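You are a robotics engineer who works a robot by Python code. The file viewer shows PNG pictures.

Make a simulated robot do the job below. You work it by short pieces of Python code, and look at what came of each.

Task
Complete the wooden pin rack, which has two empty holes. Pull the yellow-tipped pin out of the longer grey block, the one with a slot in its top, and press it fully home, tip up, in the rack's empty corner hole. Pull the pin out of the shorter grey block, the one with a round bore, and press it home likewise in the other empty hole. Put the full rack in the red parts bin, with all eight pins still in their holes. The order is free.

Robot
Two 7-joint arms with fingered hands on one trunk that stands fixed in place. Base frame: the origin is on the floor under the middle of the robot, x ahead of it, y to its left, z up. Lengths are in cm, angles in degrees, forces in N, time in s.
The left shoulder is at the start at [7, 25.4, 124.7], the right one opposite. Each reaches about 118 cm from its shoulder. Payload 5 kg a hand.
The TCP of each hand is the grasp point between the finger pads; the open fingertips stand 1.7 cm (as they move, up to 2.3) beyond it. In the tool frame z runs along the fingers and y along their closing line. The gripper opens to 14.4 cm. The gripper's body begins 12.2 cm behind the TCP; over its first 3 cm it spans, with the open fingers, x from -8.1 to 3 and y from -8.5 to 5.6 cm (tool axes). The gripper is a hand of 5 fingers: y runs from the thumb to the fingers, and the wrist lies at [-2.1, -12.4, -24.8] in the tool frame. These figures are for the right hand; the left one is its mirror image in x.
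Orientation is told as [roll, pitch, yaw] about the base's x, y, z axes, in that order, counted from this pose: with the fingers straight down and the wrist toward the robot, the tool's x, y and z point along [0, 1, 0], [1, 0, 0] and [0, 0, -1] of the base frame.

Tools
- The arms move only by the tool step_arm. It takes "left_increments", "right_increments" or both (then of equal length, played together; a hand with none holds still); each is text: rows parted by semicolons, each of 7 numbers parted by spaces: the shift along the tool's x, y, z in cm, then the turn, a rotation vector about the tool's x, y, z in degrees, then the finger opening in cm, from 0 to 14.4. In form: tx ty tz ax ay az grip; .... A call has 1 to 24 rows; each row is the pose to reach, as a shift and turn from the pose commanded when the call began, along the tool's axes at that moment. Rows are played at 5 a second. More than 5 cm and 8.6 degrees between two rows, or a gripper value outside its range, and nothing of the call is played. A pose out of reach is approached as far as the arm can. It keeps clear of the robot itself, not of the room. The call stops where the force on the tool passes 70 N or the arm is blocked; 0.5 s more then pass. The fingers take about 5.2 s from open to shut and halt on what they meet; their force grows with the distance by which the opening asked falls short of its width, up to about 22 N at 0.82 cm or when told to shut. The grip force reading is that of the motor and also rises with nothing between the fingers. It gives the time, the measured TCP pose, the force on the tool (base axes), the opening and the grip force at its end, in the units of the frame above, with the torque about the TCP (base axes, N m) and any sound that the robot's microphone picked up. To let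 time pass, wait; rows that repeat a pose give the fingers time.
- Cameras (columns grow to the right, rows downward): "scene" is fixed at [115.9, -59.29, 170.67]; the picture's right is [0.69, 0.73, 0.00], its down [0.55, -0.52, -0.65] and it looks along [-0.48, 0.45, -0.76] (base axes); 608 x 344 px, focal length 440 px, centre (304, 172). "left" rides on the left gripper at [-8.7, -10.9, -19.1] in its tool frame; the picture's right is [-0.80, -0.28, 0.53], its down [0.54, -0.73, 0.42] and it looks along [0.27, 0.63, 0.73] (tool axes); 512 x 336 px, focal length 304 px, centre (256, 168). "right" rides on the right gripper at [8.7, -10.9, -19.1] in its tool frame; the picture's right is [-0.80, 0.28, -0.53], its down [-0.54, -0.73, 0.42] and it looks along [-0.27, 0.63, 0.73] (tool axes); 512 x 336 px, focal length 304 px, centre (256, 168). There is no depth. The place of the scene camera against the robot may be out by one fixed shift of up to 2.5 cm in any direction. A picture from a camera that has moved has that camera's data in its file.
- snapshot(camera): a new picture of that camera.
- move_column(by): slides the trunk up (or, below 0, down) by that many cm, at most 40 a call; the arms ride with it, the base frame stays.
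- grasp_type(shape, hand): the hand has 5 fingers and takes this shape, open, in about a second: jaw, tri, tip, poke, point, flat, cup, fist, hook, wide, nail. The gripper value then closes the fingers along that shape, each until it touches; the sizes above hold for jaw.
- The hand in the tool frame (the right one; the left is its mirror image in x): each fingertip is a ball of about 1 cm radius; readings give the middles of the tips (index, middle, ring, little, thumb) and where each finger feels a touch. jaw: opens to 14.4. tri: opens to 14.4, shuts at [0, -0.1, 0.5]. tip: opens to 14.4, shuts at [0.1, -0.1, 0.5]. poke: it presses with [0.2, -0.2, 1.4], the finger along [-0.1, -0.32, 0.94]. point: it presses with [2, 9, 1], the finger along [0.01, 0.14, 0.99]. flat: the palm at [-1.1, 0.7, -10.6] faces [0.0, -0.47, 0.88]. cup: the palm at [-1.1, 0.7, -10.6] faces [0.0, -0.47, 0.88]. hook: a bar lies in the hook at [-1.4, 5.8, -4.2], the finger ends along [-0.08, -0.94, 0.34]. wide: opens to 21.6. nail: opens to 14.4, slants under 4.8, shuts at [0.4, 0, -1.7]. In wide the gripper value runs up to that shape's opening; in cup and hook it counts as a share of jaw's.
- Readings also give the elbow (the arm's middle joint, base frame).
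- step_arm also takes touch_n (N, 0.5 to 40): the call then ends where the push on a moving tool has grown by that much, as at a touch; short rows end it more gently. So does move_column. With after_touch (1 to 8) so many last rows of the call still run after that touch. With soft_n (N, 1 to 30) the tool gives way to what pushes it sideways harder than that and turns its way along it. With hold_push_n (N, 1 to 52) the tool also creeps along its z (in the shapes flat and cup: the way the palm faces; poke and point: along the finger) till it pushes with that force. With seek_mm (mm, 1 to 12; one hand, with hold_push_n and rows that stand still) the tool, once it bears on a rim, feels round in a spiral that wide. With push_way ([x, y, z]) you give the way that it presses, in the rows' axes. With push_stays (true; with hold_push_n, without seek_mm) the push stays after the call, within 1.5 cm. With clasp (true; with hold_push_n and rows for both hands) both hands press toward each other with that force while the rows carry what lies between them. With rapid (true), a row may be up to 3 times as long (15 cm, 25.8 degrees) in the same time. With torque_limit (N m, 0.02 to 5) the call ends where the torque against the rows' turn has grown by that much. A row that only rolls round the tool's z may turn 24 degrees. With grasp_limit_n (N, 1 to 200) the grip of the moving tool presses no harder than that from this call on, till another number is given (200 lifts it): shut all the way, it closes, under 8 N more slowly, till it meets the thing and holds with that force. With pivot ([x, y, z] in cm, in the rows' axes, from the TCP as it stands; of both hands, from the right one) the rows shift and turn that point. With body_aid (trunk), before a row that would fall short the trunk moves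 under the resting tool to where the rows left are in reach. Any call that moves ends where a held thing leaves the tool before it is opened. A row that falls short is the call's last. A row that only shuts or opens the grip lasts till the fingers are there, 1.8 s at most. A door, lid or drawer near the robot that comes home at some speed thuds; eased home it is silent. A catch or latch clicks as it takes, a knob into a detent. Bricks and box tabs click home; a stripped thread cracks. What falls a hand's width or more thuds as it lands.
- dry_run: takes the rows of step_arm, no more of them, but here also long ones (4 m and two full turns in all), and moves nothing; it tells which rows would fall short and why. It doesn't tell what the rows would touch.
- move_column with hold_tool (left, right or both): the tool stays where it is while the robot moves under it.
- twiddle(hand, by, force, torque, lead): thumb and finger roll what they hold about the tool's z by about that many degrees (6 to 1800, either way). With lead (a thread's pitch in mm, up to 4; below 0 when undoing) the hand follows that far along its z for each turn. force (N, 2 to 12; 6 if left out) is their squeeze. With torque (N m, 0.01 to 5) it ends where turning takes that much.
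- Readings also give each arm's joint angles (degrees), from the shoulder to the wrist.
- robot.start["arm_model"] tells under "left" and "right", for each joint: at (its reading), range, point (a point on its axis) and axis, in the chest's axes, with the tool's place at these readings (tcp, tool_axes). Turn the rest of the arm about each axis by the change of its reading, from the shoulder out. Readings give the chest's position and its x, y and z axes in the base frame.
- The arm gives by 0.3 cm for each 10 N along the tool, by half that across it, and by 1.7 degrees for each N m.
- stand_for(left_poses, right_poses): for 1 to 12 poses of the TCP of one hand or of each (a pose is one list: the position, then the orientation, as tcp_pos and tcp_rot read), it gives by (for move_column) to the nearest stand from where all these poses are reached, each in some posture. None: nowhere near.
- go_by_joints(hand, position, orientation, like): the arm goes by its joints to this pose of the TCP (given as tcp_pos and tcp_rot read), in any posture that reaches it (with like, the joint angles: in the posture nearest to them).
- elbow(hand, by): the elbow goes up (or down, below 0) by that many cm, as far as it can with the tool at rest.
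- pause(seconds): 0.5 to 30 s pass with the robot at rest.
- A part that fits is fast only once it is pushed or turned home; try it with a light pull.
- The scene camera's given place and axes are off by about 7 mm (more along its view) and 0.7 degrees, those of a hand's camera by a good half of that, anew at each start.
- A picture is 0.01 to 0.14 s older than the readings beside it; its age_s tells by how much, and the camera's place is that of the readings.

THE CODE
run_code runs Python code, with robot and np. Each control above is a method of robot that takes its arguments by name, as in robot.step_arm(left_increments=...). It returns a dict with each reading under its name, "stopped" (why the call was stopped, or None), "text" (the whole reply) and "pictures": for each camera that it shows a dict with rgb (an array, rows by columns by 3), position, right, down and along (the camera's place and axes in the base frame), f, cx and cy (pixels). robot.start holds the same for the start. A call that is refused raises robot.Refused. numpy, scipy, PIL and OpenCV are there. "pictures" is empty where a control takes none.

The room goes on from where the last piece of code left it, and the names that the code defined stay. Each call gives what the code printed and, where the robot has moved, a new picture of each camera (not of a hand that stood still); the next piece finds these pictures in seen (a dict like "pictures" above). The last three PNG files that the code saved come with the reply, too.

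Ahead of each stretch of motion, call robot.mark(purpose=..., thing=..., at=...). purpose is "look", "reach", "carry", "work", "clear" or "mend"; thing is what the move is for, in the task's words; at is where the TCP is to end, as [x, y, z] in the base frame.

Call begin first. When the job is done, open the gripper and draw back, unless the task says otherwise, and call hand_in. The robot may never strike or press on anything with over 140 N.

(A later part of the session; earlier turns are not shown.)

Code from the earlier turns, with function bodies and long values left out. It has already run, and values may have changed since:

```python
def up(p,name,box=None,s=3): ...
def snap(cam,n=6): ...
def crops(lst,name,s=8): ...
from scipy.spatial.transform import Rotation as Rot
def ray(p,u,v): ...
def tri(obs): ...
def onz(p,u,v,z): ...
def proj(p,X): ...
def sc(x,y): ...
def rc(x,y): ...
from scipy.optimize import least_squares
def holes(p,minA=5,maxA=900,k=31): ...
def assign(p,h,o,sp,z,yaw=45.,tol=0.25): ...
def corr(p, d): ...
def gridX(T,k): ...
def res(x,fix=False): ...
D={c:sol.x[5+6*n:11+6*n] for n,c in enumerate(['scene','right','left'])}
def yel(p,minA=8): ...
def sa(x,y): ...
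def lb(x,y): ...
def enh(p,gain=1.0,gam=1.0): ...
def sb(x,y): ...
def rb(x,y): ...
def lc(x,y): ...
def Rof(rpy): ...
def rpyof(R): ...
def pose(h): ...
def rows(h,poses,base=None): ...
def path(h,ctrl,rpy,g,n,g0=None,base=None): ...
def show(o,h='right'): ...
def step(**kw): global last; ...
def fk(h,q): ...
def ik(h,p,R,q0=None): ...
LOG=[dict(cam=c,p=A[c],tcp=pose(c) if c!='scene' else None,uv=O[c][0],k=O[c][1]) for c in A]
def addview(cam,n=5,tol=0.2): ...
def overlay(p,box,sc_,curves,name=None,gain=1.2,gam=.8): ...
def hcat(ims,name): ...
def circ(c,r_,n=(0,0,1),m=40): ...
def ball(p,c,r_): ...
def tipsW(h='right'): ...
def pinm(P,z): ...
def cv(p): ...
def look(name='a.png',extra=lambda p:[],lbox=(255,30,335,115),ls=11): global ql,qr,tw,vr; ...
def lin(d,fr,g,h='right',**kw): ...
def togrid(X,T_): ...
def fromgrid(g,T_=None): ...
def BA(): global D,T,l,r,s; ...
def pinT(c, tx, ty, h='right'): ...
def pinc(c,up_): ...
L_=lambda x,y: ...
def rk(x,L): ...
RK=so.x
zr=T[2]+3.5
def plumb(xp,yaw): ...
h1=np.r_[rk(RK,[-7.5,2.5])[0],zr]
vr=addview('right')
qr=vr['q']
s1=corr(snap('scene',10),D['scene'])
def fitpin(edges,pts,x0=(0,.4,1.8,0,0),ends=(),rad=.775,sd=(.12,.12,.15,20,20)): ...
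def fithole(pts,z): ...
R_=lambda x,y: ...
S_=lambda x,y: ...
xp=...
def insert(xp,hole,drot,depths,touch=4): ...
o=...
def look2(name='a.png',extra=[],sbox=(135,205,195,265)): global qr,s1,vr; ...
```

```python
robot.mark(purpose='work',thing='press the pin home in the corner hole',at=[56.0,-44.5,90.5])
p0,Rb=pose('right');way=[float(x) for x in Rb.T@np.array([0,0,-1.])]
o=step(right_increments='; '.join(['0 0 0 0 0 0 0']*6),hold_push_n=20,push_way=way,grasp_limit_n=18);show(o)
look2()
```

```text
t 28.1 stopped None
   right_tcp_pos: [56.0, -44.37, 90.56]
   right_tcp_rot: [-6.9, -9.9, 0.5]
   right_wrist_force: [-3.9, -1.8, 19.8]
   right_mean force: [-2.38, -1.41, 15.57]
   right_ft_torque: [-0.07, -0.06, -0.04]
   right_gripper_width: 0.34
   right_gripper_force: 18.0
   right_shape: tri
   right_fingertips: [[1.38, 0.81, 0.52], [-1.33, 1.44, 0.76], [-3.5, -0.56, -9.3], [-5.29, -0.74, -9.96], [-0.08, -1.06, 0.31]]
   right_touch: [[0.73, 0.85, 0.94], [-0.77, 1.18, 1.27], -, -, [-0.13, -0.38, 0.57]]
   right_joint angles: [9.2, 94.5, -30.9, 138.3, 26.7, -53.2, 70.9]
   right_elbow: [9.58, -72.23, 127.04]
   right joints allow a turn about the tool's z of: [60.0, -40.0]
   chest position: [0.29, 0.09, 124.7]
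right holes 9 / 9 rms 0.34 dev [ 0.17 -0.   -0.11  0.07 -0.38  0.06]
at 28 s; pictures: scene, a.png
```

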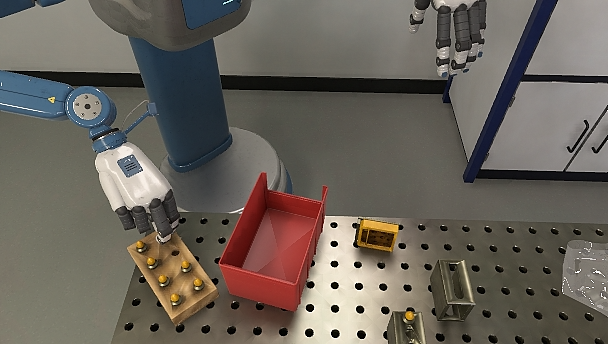

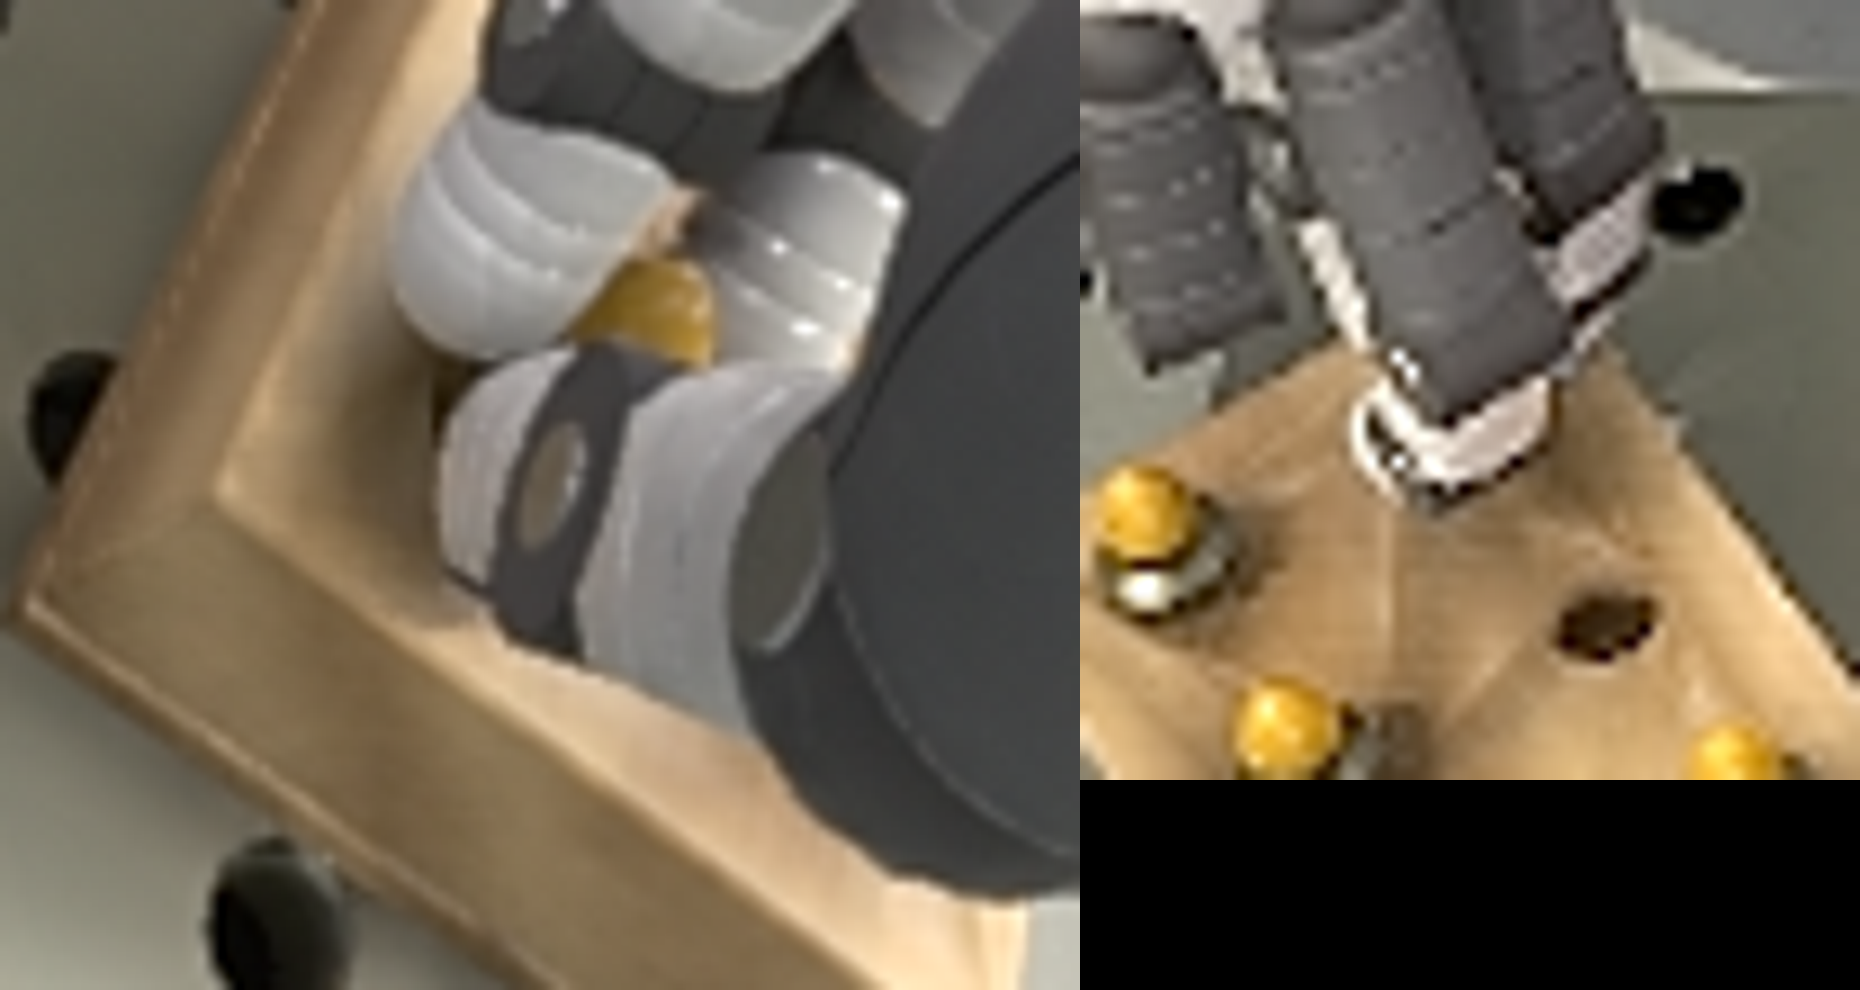

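```python
o=lin([0,0,1.0],[.3,.6,.85,1,1,1],0);show(o)
look2()
```

```text
t 29.3 stopped None
   right_tcp_pos: [55.97, -44.52, 90.72]
   right_tcp_rot: [-6.8, -9.3, 0.4]
   right_wrist_force: [0.6, 1.2, -0.2]
   right_mean force: [-0.17, 0.35, -0.92]
   right_ft_torque: [0.01, 0.0, 0.0]
   right_gripper_width: 0.34
   right_gripper_force: 18.3
   right_shape: tri
   right_fingertips: [[1.28, 0.85, 0.53], [-1.33, 1.44, 0.76], [-3.5, -0.56, -9.3], [-5.29, -0.74, -9.96], [0.0, -0.88, 0.31]]
   right_touch: [[0.57, 0.9, 0.7], [-0.75, 1.2, 1.24], -, -, [-0.15, -0.23, 0.53]]
   right_joint angles: [9.5, 95.2, -30.8, 138.4, 28.0, -53.0, 70.5]
   right_elbow: [9.64, -72.16, 127.27]
   right joints allow a turn about the tool's z of: [60.0, -40.0]
   chest position: [0.58, -0.02, 124.63]
right holes 10 / 10 rms 0.4 dev [-0.07  0.   -0.02 -0.05 -0.21  0.04]
at 29 s; pictures: scene, a.png
```

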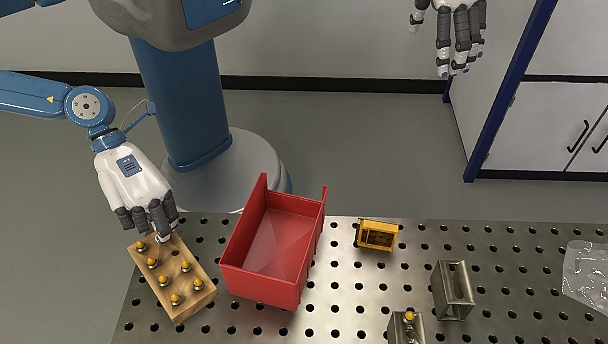

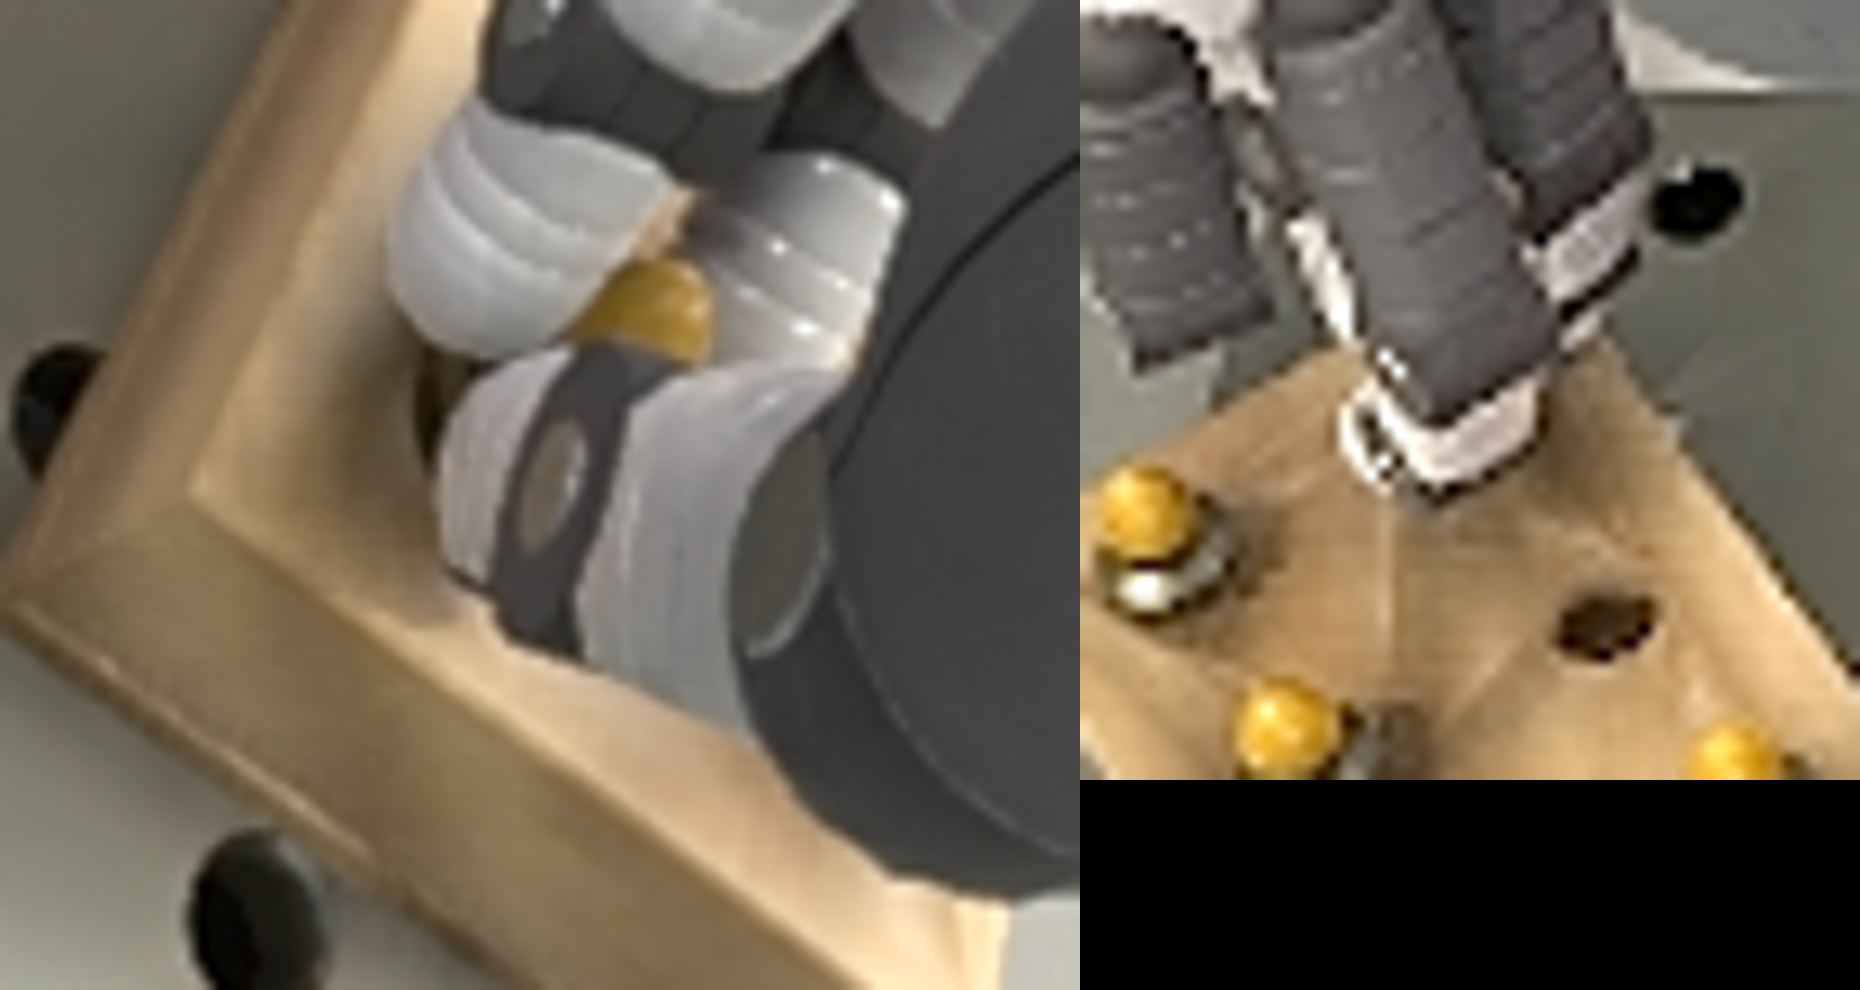

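```python
o=lin([0,0,0.3],[.5,1,1,1],0);show(o)
look2()
```

```text
t 30.2 stopped None
   right_tcp_pos: [55.94, -44.57, 90.97]
   right_tcp_rot: [-6.8, -9.3, 0.5]
   right_wrist_force: [-0.7, -0.2, -0.8]
   right_mean force: [-0.12, 0.02, -0.84]
   right_ft_torque: [0.02, -0.02, -0.01]
   right_gripper_width: 0.34
   right_gripper_force: 18.2
   right_shape: tri
   right_fingertips: [[1.28, 0.85, 0.53], [-1.33, 1.44, 0.76], [-3.5, -0.56, -9.3], [-5.29, -0.74, -9.96], [0.0, -0.88, 0.31]]
   right_touch: [[0.65, 0.72, 0.76], [-0.66, 1.16, 1.16], -, -, [-0.17, -0.26, 0.54]]
   right_joint angles: [9.7, 95.5, -30.6, 138.6, 28.5, -53.0, 70.5]
   right_elbow: [9.71, -72.09, 127.78]
   right joints allow a turn about the tool's z of: [60.0, -40.0]
   chest position: [0.57, -0.02, 124.63]
right holes 11 / 11 rms 0.35 dev [ 0.09 -0.07  0.06 -0.07 -0.2   0.25]
at 30 s; pictures: scene, right, a.png
```

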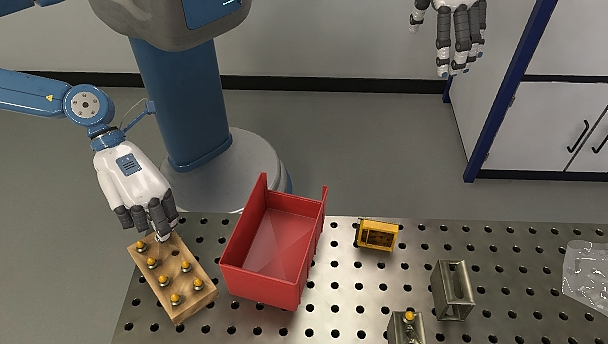

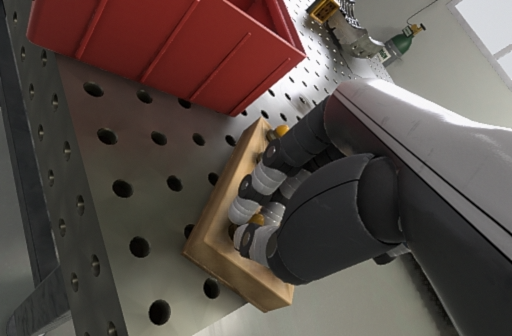

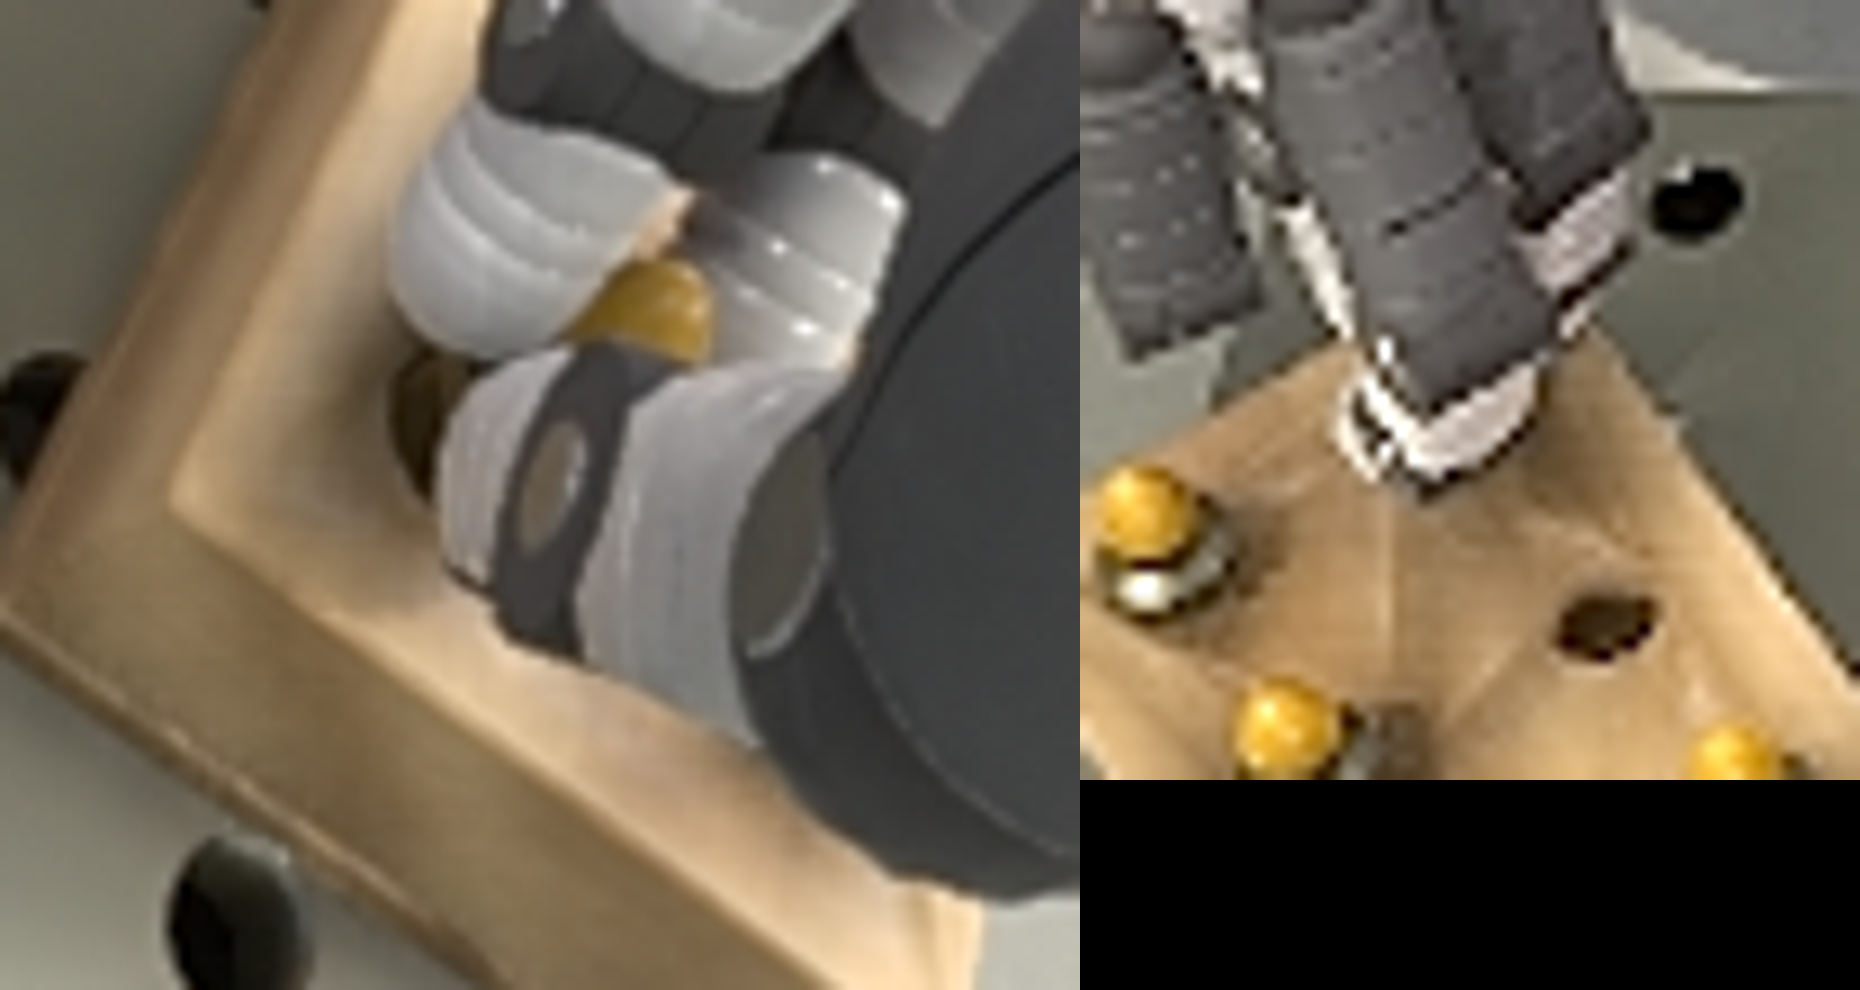

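```python
BA()
vh,vt,vp=LOG[-5],LOG[-4],LOG[-3]
print([v['tcp'][0] for v in (vh,vt,vp)])
allL=[[x,y] for y in (2.5,-2.5) for x in (-7.5,-2.5,2.5,7.5)]
prof=[(0.0,1.1,(0,255,0)),(0.3,1.1,(0,255,0)),(1.25,.8,(0,0,255)),(2.4,.3,(255,0,0))]
def rackc(dz=0.5):return sum([pinc(np.r_[x,zr+dz],np.array([0,0,1.])) for x in rk(RK,allL)],[])
hcat([overlay(vh['q'],(235,255,280,295),20,rackc()),overlay(vh['q'],(230,135,275,190),20,rackc())],'a.png')
hcat([overlay(vp['q'],(240,200,280,240),22,rackc()),overlay(vp['q'],(262,112,302,152),22,rackc())],'b.png')
hcat([overlay(vt['q'],(240,200,280,240),22,rackc()),overlay(vt['q'],(262,112,302,152),22,rackc())],'c.png')
```

```text
T [49.664, -42.38, 84.928, 44.982, 5.0]
[[ 0.12 -0.46  2.23 -0.07 -0.13 -0.26]
 [ 0.08  0.2  -0.73  0.13 -0.06  0.26]
 [-0.26 -0.86 -0.15  0.14 -0.48 -0.03]]
per view max [0.08 0.06 0.09 0.11 0.13 0.1 ] last [ 0.02 -0.06  0.06  0.    0.    0.1 ]
[array([ 55.71, -44.46,  95.06]), array([ 56.03, -44.45,  90.74]), array([ 56.  , -44.37,  90.56])]
at 30 s; pictures: a.png, b.png, c.png
```

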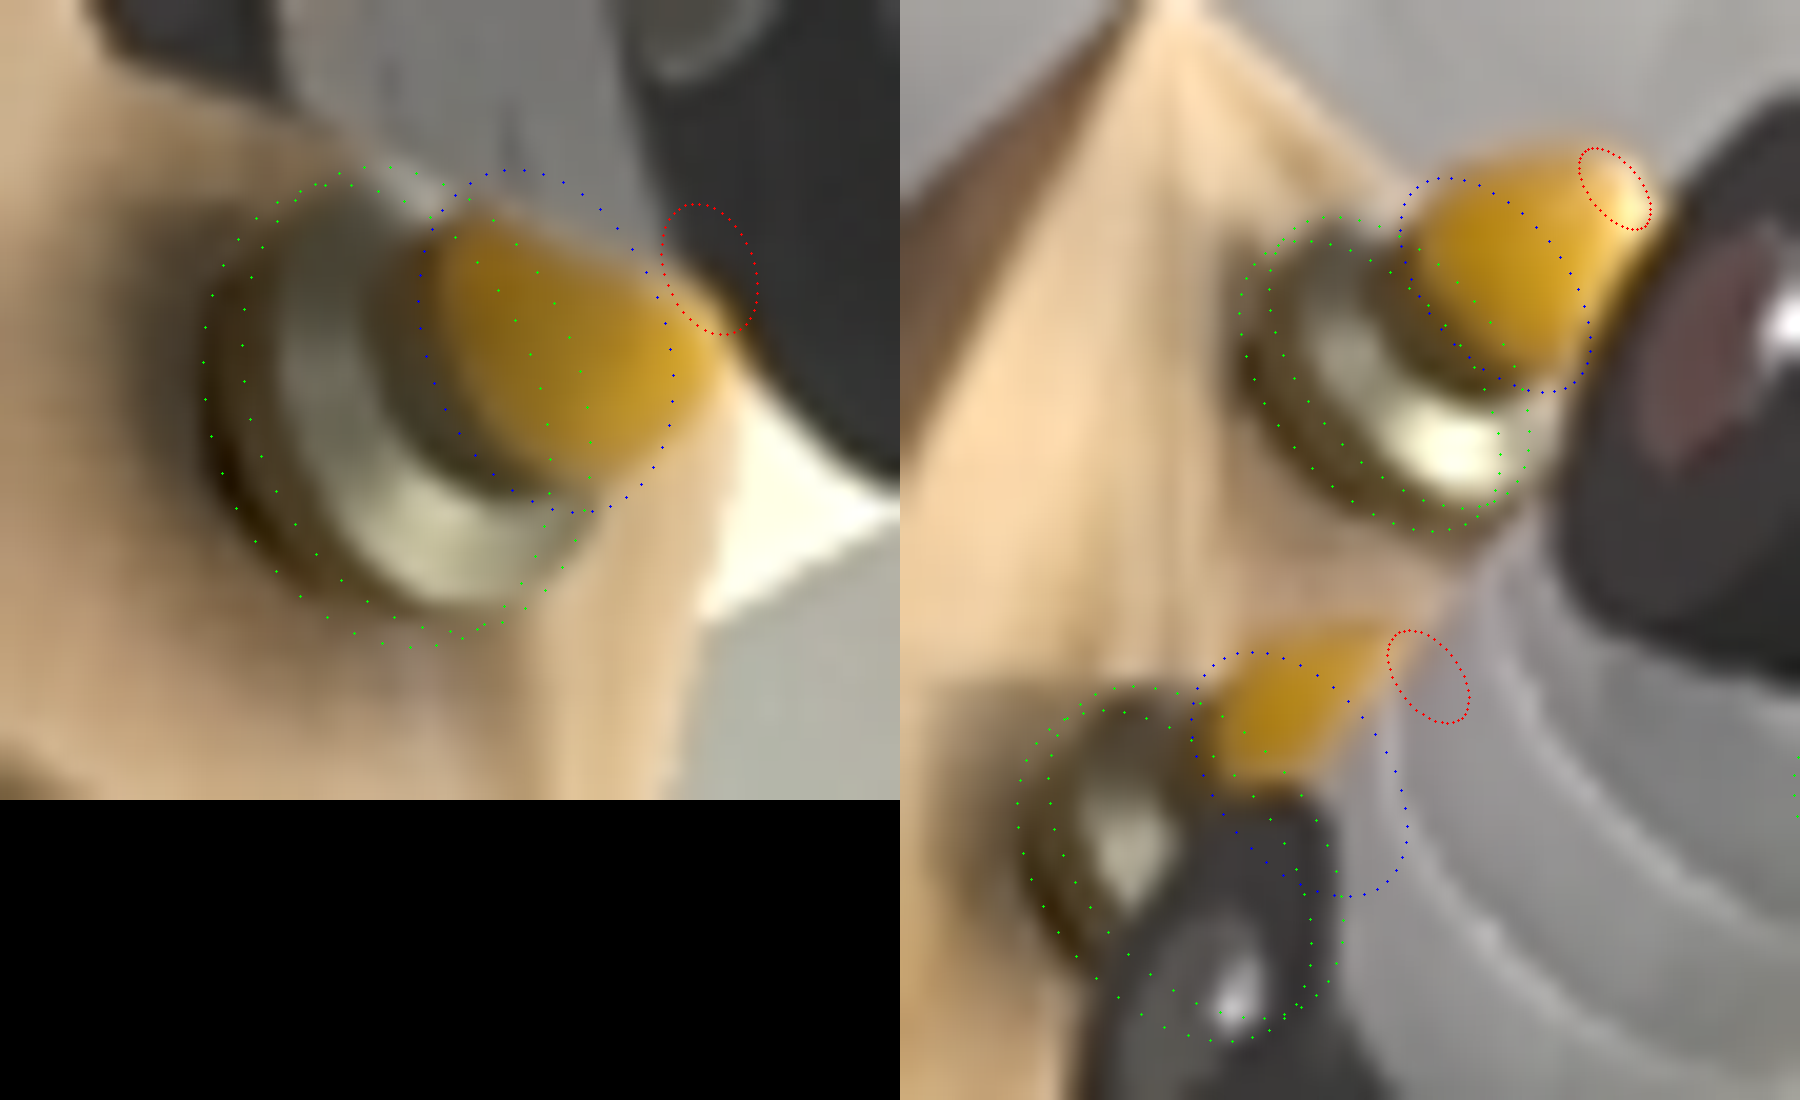

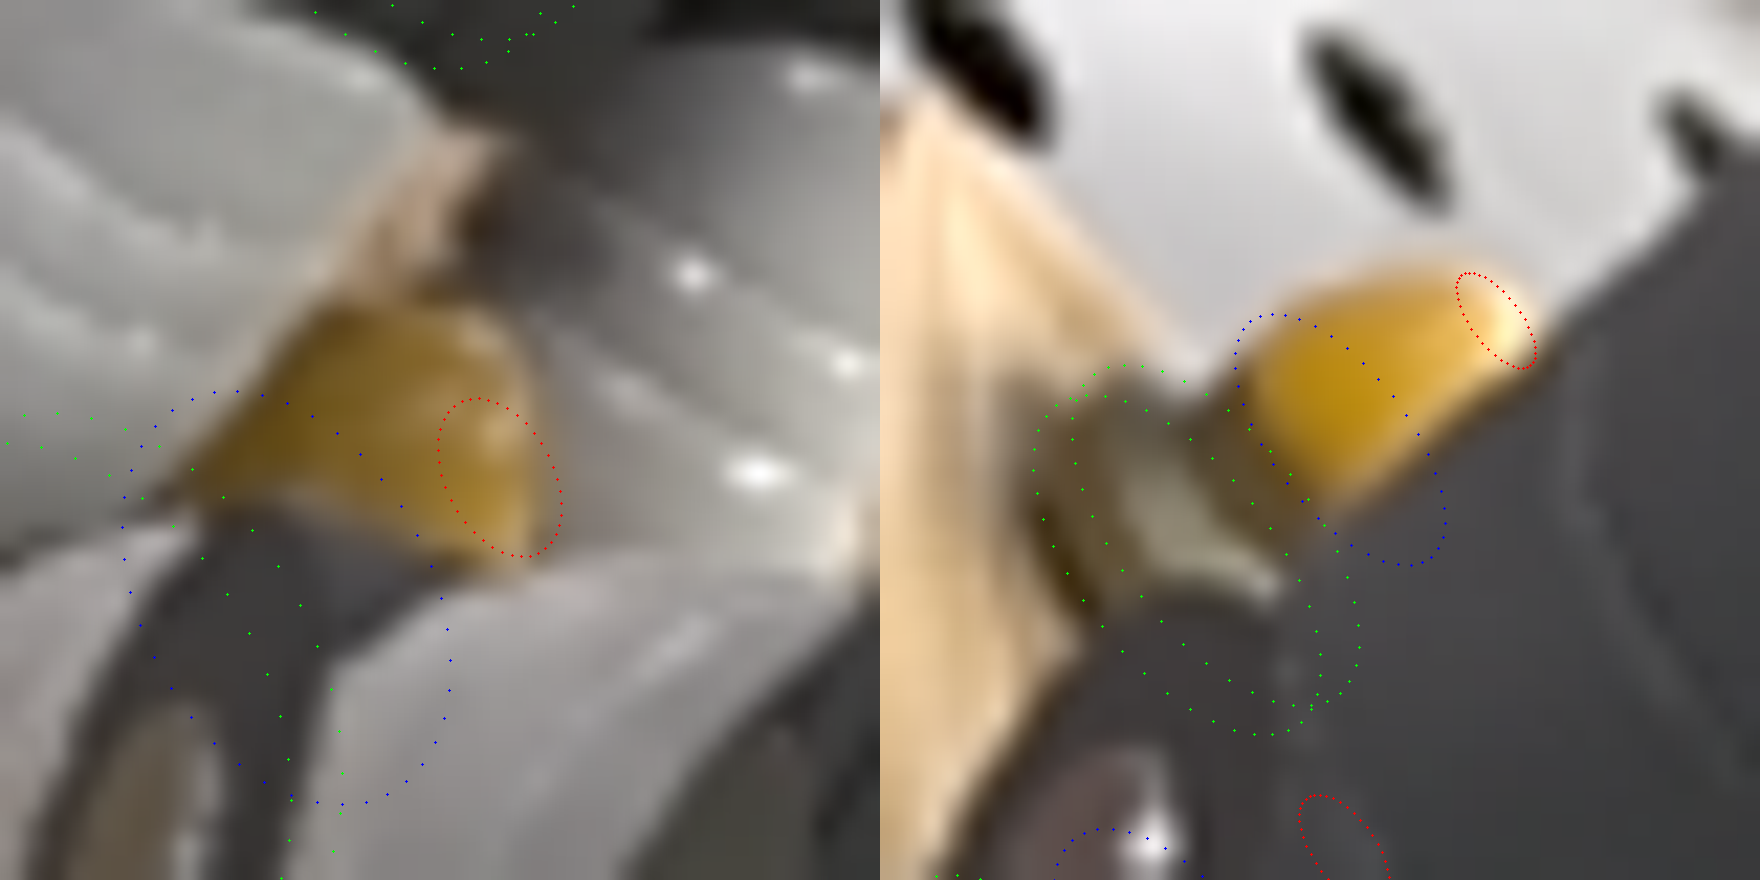

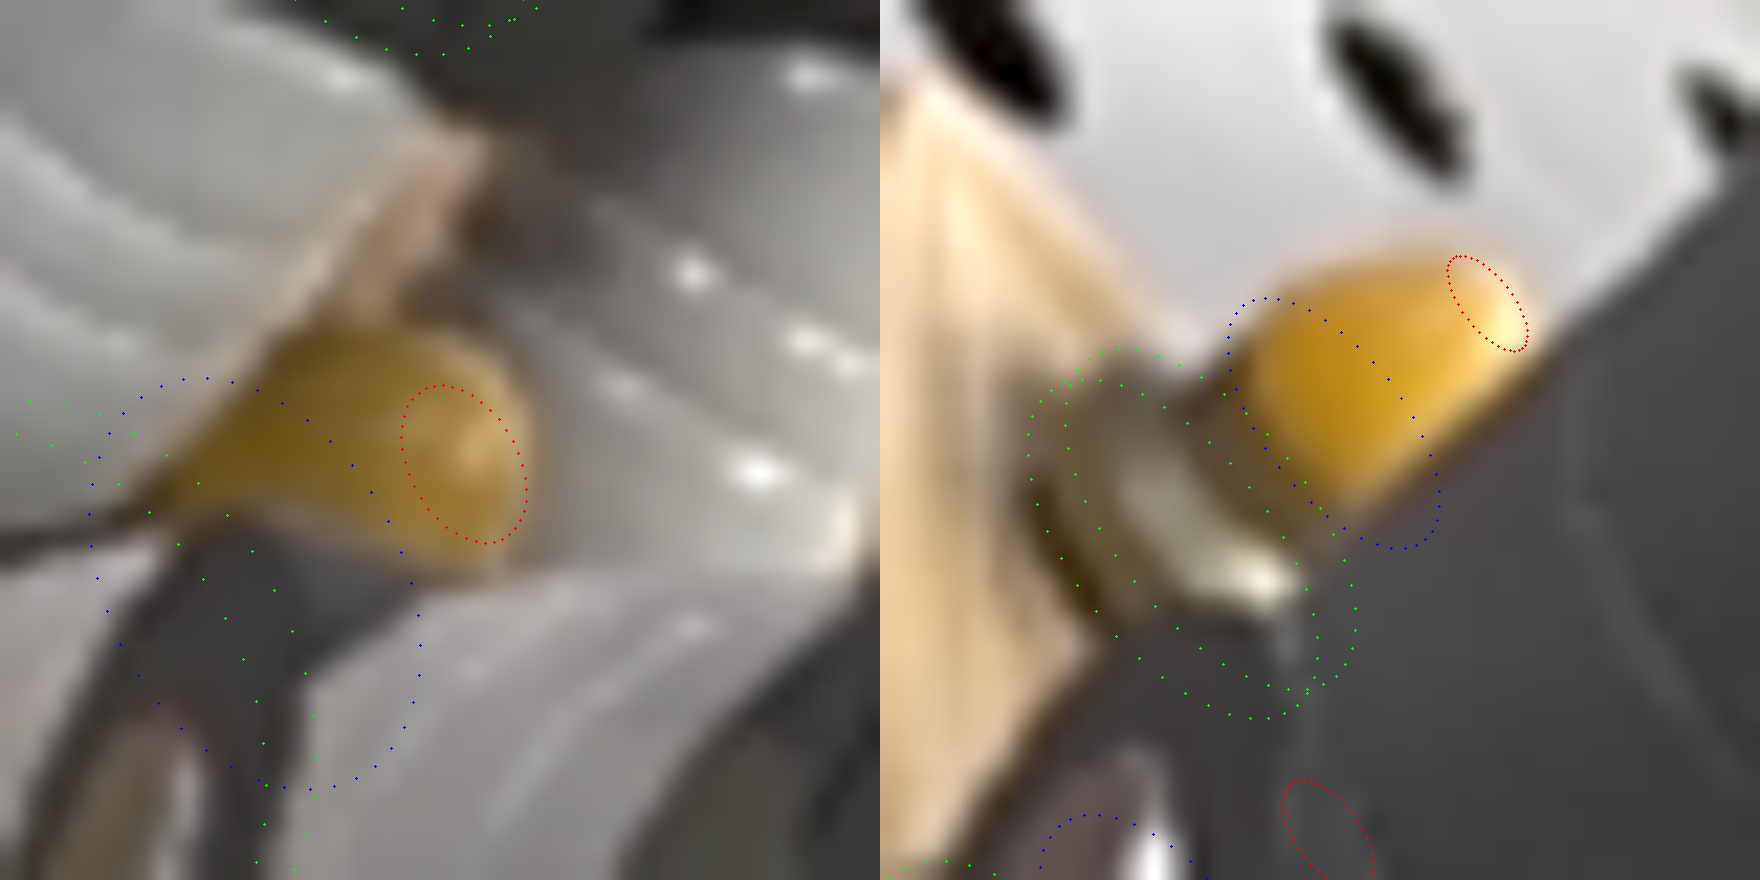

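```python
robot.mark(purpose='work',thing='lift the pin clear and press it home again in the corner hole',at=[55.9,-44.6,90.5])
o=lin([0,0,2.8],[.12,.35,.65,.88,1],0);print(o['right_tcp_pos'],o['right_wrist_force'],o['stopped'])
look2('b.png',extra=[(circ(h1,.83),(0,255,255))]+pinc(*pinT(xp[:3],*xp[3:])))
o=lin([0,0,-1],[.25,.5,.75,1.0,1.35,1.75,2.15,2.5,2.8,3.0,3.15,3.3,3.45,3.6],0,touch_n=4);show(o)
if o['right_tcp_pos'][2]<90.9:
    p0,Rb=pose('right');way=[float(x) for x in Rb.T@np.array([0,0,-1.])]
    o=lin([-.18,-.25,0],[.3,.6,.8,.9,1,1,1],0,hold_push_n=38,push_way=way,grasp_limit_n=200);show(o)
look2(extra=rackc())
```

```text
[55.92, -44.42, 93.73] [0.8, 0.1, -1.4] None
right holes 12 / 12 rms 0.24 dev [ 0.07 -0.05 -0.17 -0.08 -0.19  0.14]
t 35.0 stopped stopped in row 14 (right hand): the force on the tool changed by as much as was asked; the commanded pose now lies on the row's line, as far along as the tool got
   right_tcp_pos: [56.02, -44.57, 90.61]
   right_tcp_rot: [-6.8, -9.4, 0.4]
   right_wrist_force: [0.0, -0.1, 1.2]
   right_ft_torque: [-0.03, -0.03, -0.02]
   right_gripper_width: 0.34
   right_gripper_force: 17.9
   right_shape: tri
   right_fingertips: [[1.36, 0.77, 0.42], [-1.33, 1.44, 0.76], [-3.5, -0.56, -9.3], [-5.29, -0.74, -9.96], [0.0, -0.88, 0.31]]
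   right_touch: [[0.75, 0.79, 0.84], [-0.69, 1.26, 1.08], -, -, [-0.04, -0.2, 0.5]]
   right_joint angles: [9.6, 95.1, -31.1, 138.4, 27.7, -52.9, 70.6]
   right_elbow: [9.64, -72.19, 127.31]
   right joints allow a turn about the tool's z of: [60.0, -40.0]
   chest position: [0.56, 0.0, 124.63]
   stopped in row 14 (right hand): the force on the tool changed by as much as was asked; the commanded pose now lies on the row's line, as far along as the tool got
t 36.5 stopped None
   right_tcp_pos: [56.03, -44.58, 90.35]
   right_tcp_rot: [-7.0, -10.6, 0.5]
   right_wrist_force: [-2.6, 0.4, 38.7]
   right_mean force: [-2.61, -0.42, 37.49]
   right_ft_torque: [0.05, -0.25, -0.08]
   right_gripper_width: 0.46
   right_gripper_force: 21.9
   right_shape: tri
   right_fingertips: [[1.36, 0.77, 0.42], [-1.32, 1.65, 0.76], [-3.5, -0.56, -9.3], [-5.29, -0.74, -9.96], [-0.08, -0.78, 0.22]]
   right_touch: [[1.01, 0.72, 0.97], [-0.72, 1.27, 1.25], -, -, [-0.07, -0.28, 0.65]]
   right_joint angles: [9.2, 95.0, -31.9, 138.2, 25.0, -52.3, 72.2]
   right_elbow: [9.65, -72.35, 127.41]
   right joints allow a turn about the tool's z of: [60.0, -330.0]
   chest position: [0.31, 0.07, 124.63]
right holes 10 / 10 rms 0.4 dev [ 0.16  0.05  0.03  0.03 -0.2  -0.04]
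at 37 s; pictures: scene, right, b.png, a.png
```

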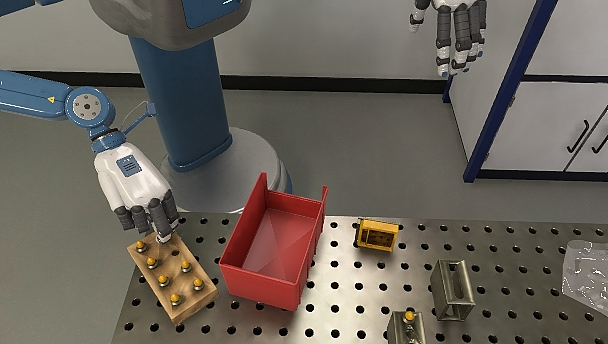

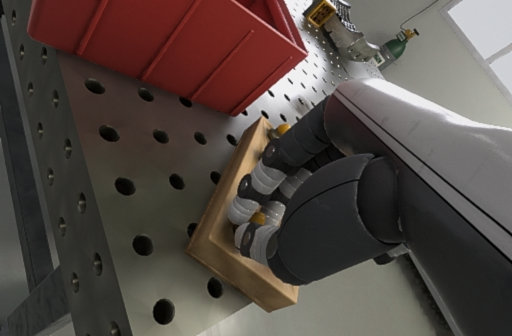

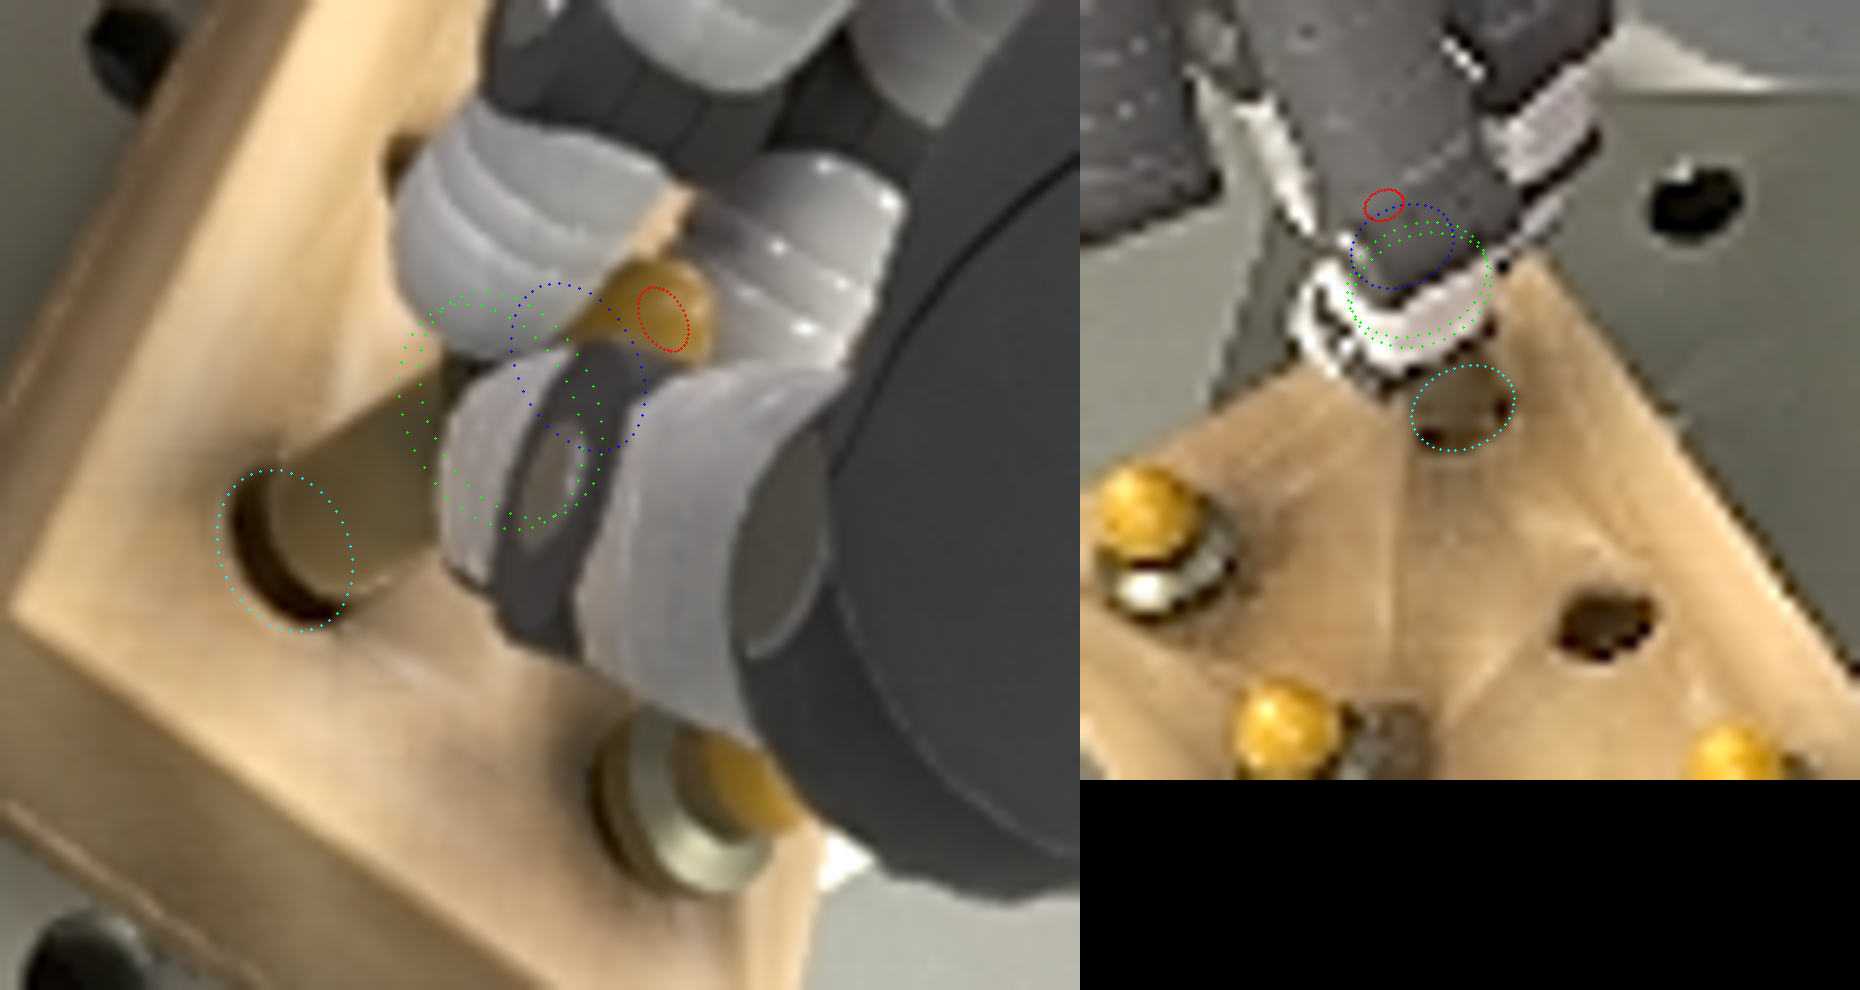

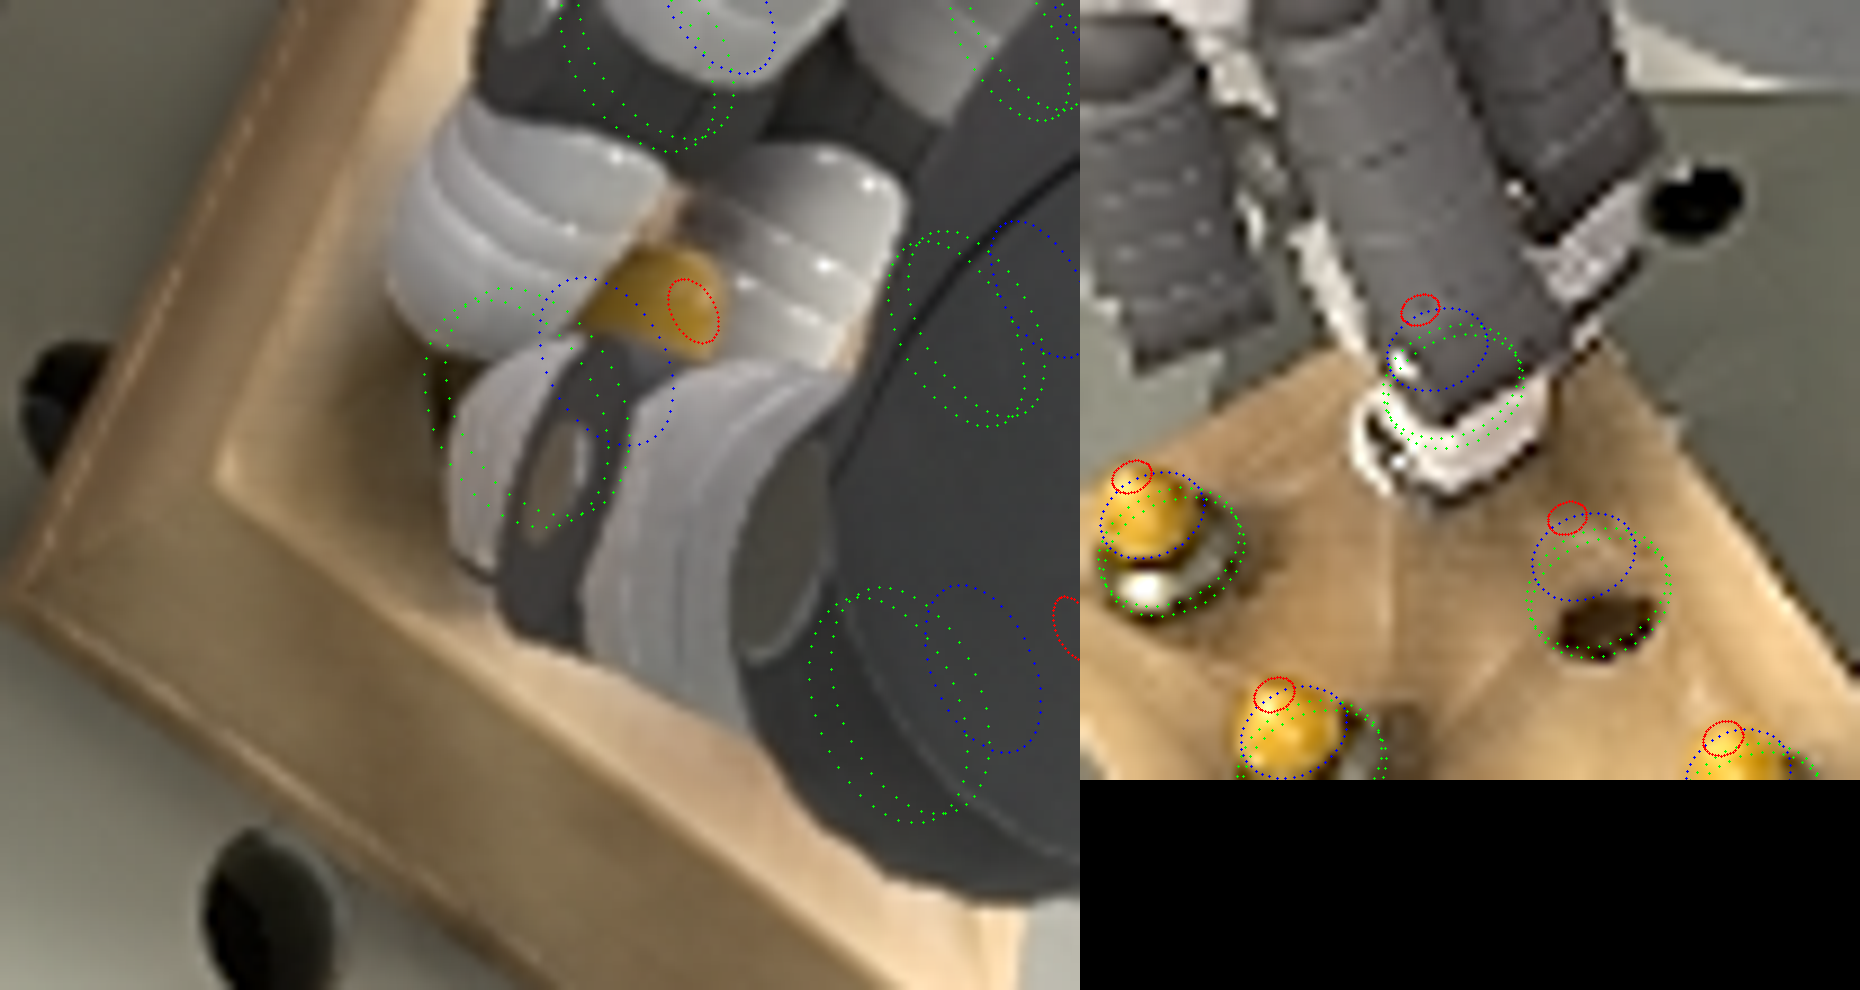

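```python
o=lin([.18,.25,1.5],[.3,.65,.9,1,1,1],0);show(o)
```

```text
t 38.0 stopped None
   right_tcp_pos: [56.0, -44.38, 90.59]
   right_tcp_rot: [-6.9, -9.6, 0.5]
   right_wrist_force: [-2.5, 0.2, 8.6]
   right_mean force: [-2.75, -0.26, 8.14]
   right_ft_torque: [0.05, -0.04, -0.01]
   right_gripper_width: 0.34
   right_gripper_force: 22.1
   right_shape: tri
   right_fingertips: [[1.36, 0.77, 0.42], [-1.32, 1.65, 0.76], [-3.5, -0.56, -9.3], [-5.29, -0.74, -9.96], [-0.08, -0.78, 0.22]]
   right_touch: [[0.78, 0.8, 0.87], [-0.76, 1.21, 1.22], -, -, [-0.02, -0.27, 0.61]]
   right_joint angles: [9.6, 94.7, -31.2, 138.3, 27.3, -53.1, 70.6]
   right_elbow: [9.74, -72.1, 127.03]
   right joints allow a turn about the tool's z of: [60.0, -40.0]
   chest position: [0.52, -0.1, 124.59]
at 38 s; pictures: scene
```

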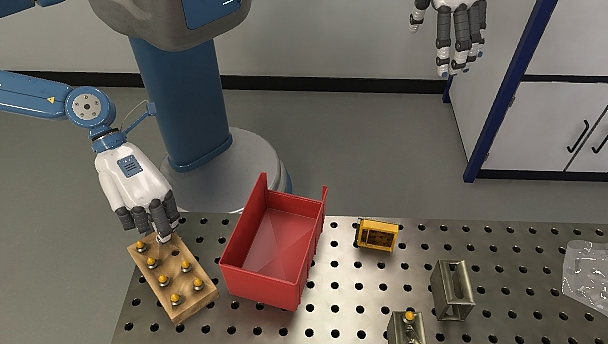

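```python
o=lin([-.03,-.03,.54],[.6,.9,1,1,1,1],0);show(o)
```

```text
t 39.3 stopped None
   right_tcp_pos: [55.91, -44.34, 90.83]
   right_tcp_rot: [-6.7, -9.2, 0.4]
   right_wrist_force: [0.4, 0.8, -0.4]
   right_mean force: [0.02, 0.31, -0.66]
   right_ft_torque: [0.04, -0.01, 0.0]
   right_gripper_width: 0.34
   right_gripper_force: 22.1
   right_shape: tri
   right_fingertips: [[1.36, 0.77, 0.42], [-1.32, 1.65, 0.76], [-3.5, -0.56, -9.3], [-5.29, -0.74, -9.96], [-0.08, -0.78, 0.22]]
   right_touch: [[0.77, 0.92, 0.86], [-0.69, 1.26, 1.01], -, -, [-0.12, -0.16, 0.53]]
   right_joint angles: [9.8, 95.3, -31.1, 138.4, 28.1, -52.9, 70.6]
   right_elbow: [9.62, -72.16, 127.74]
   right joints allow a turn about the tool's z of: [60.0, -40.0]
   chest position: [0.5, -0.17, 124.57]
at 39 s; pictures: scene
```

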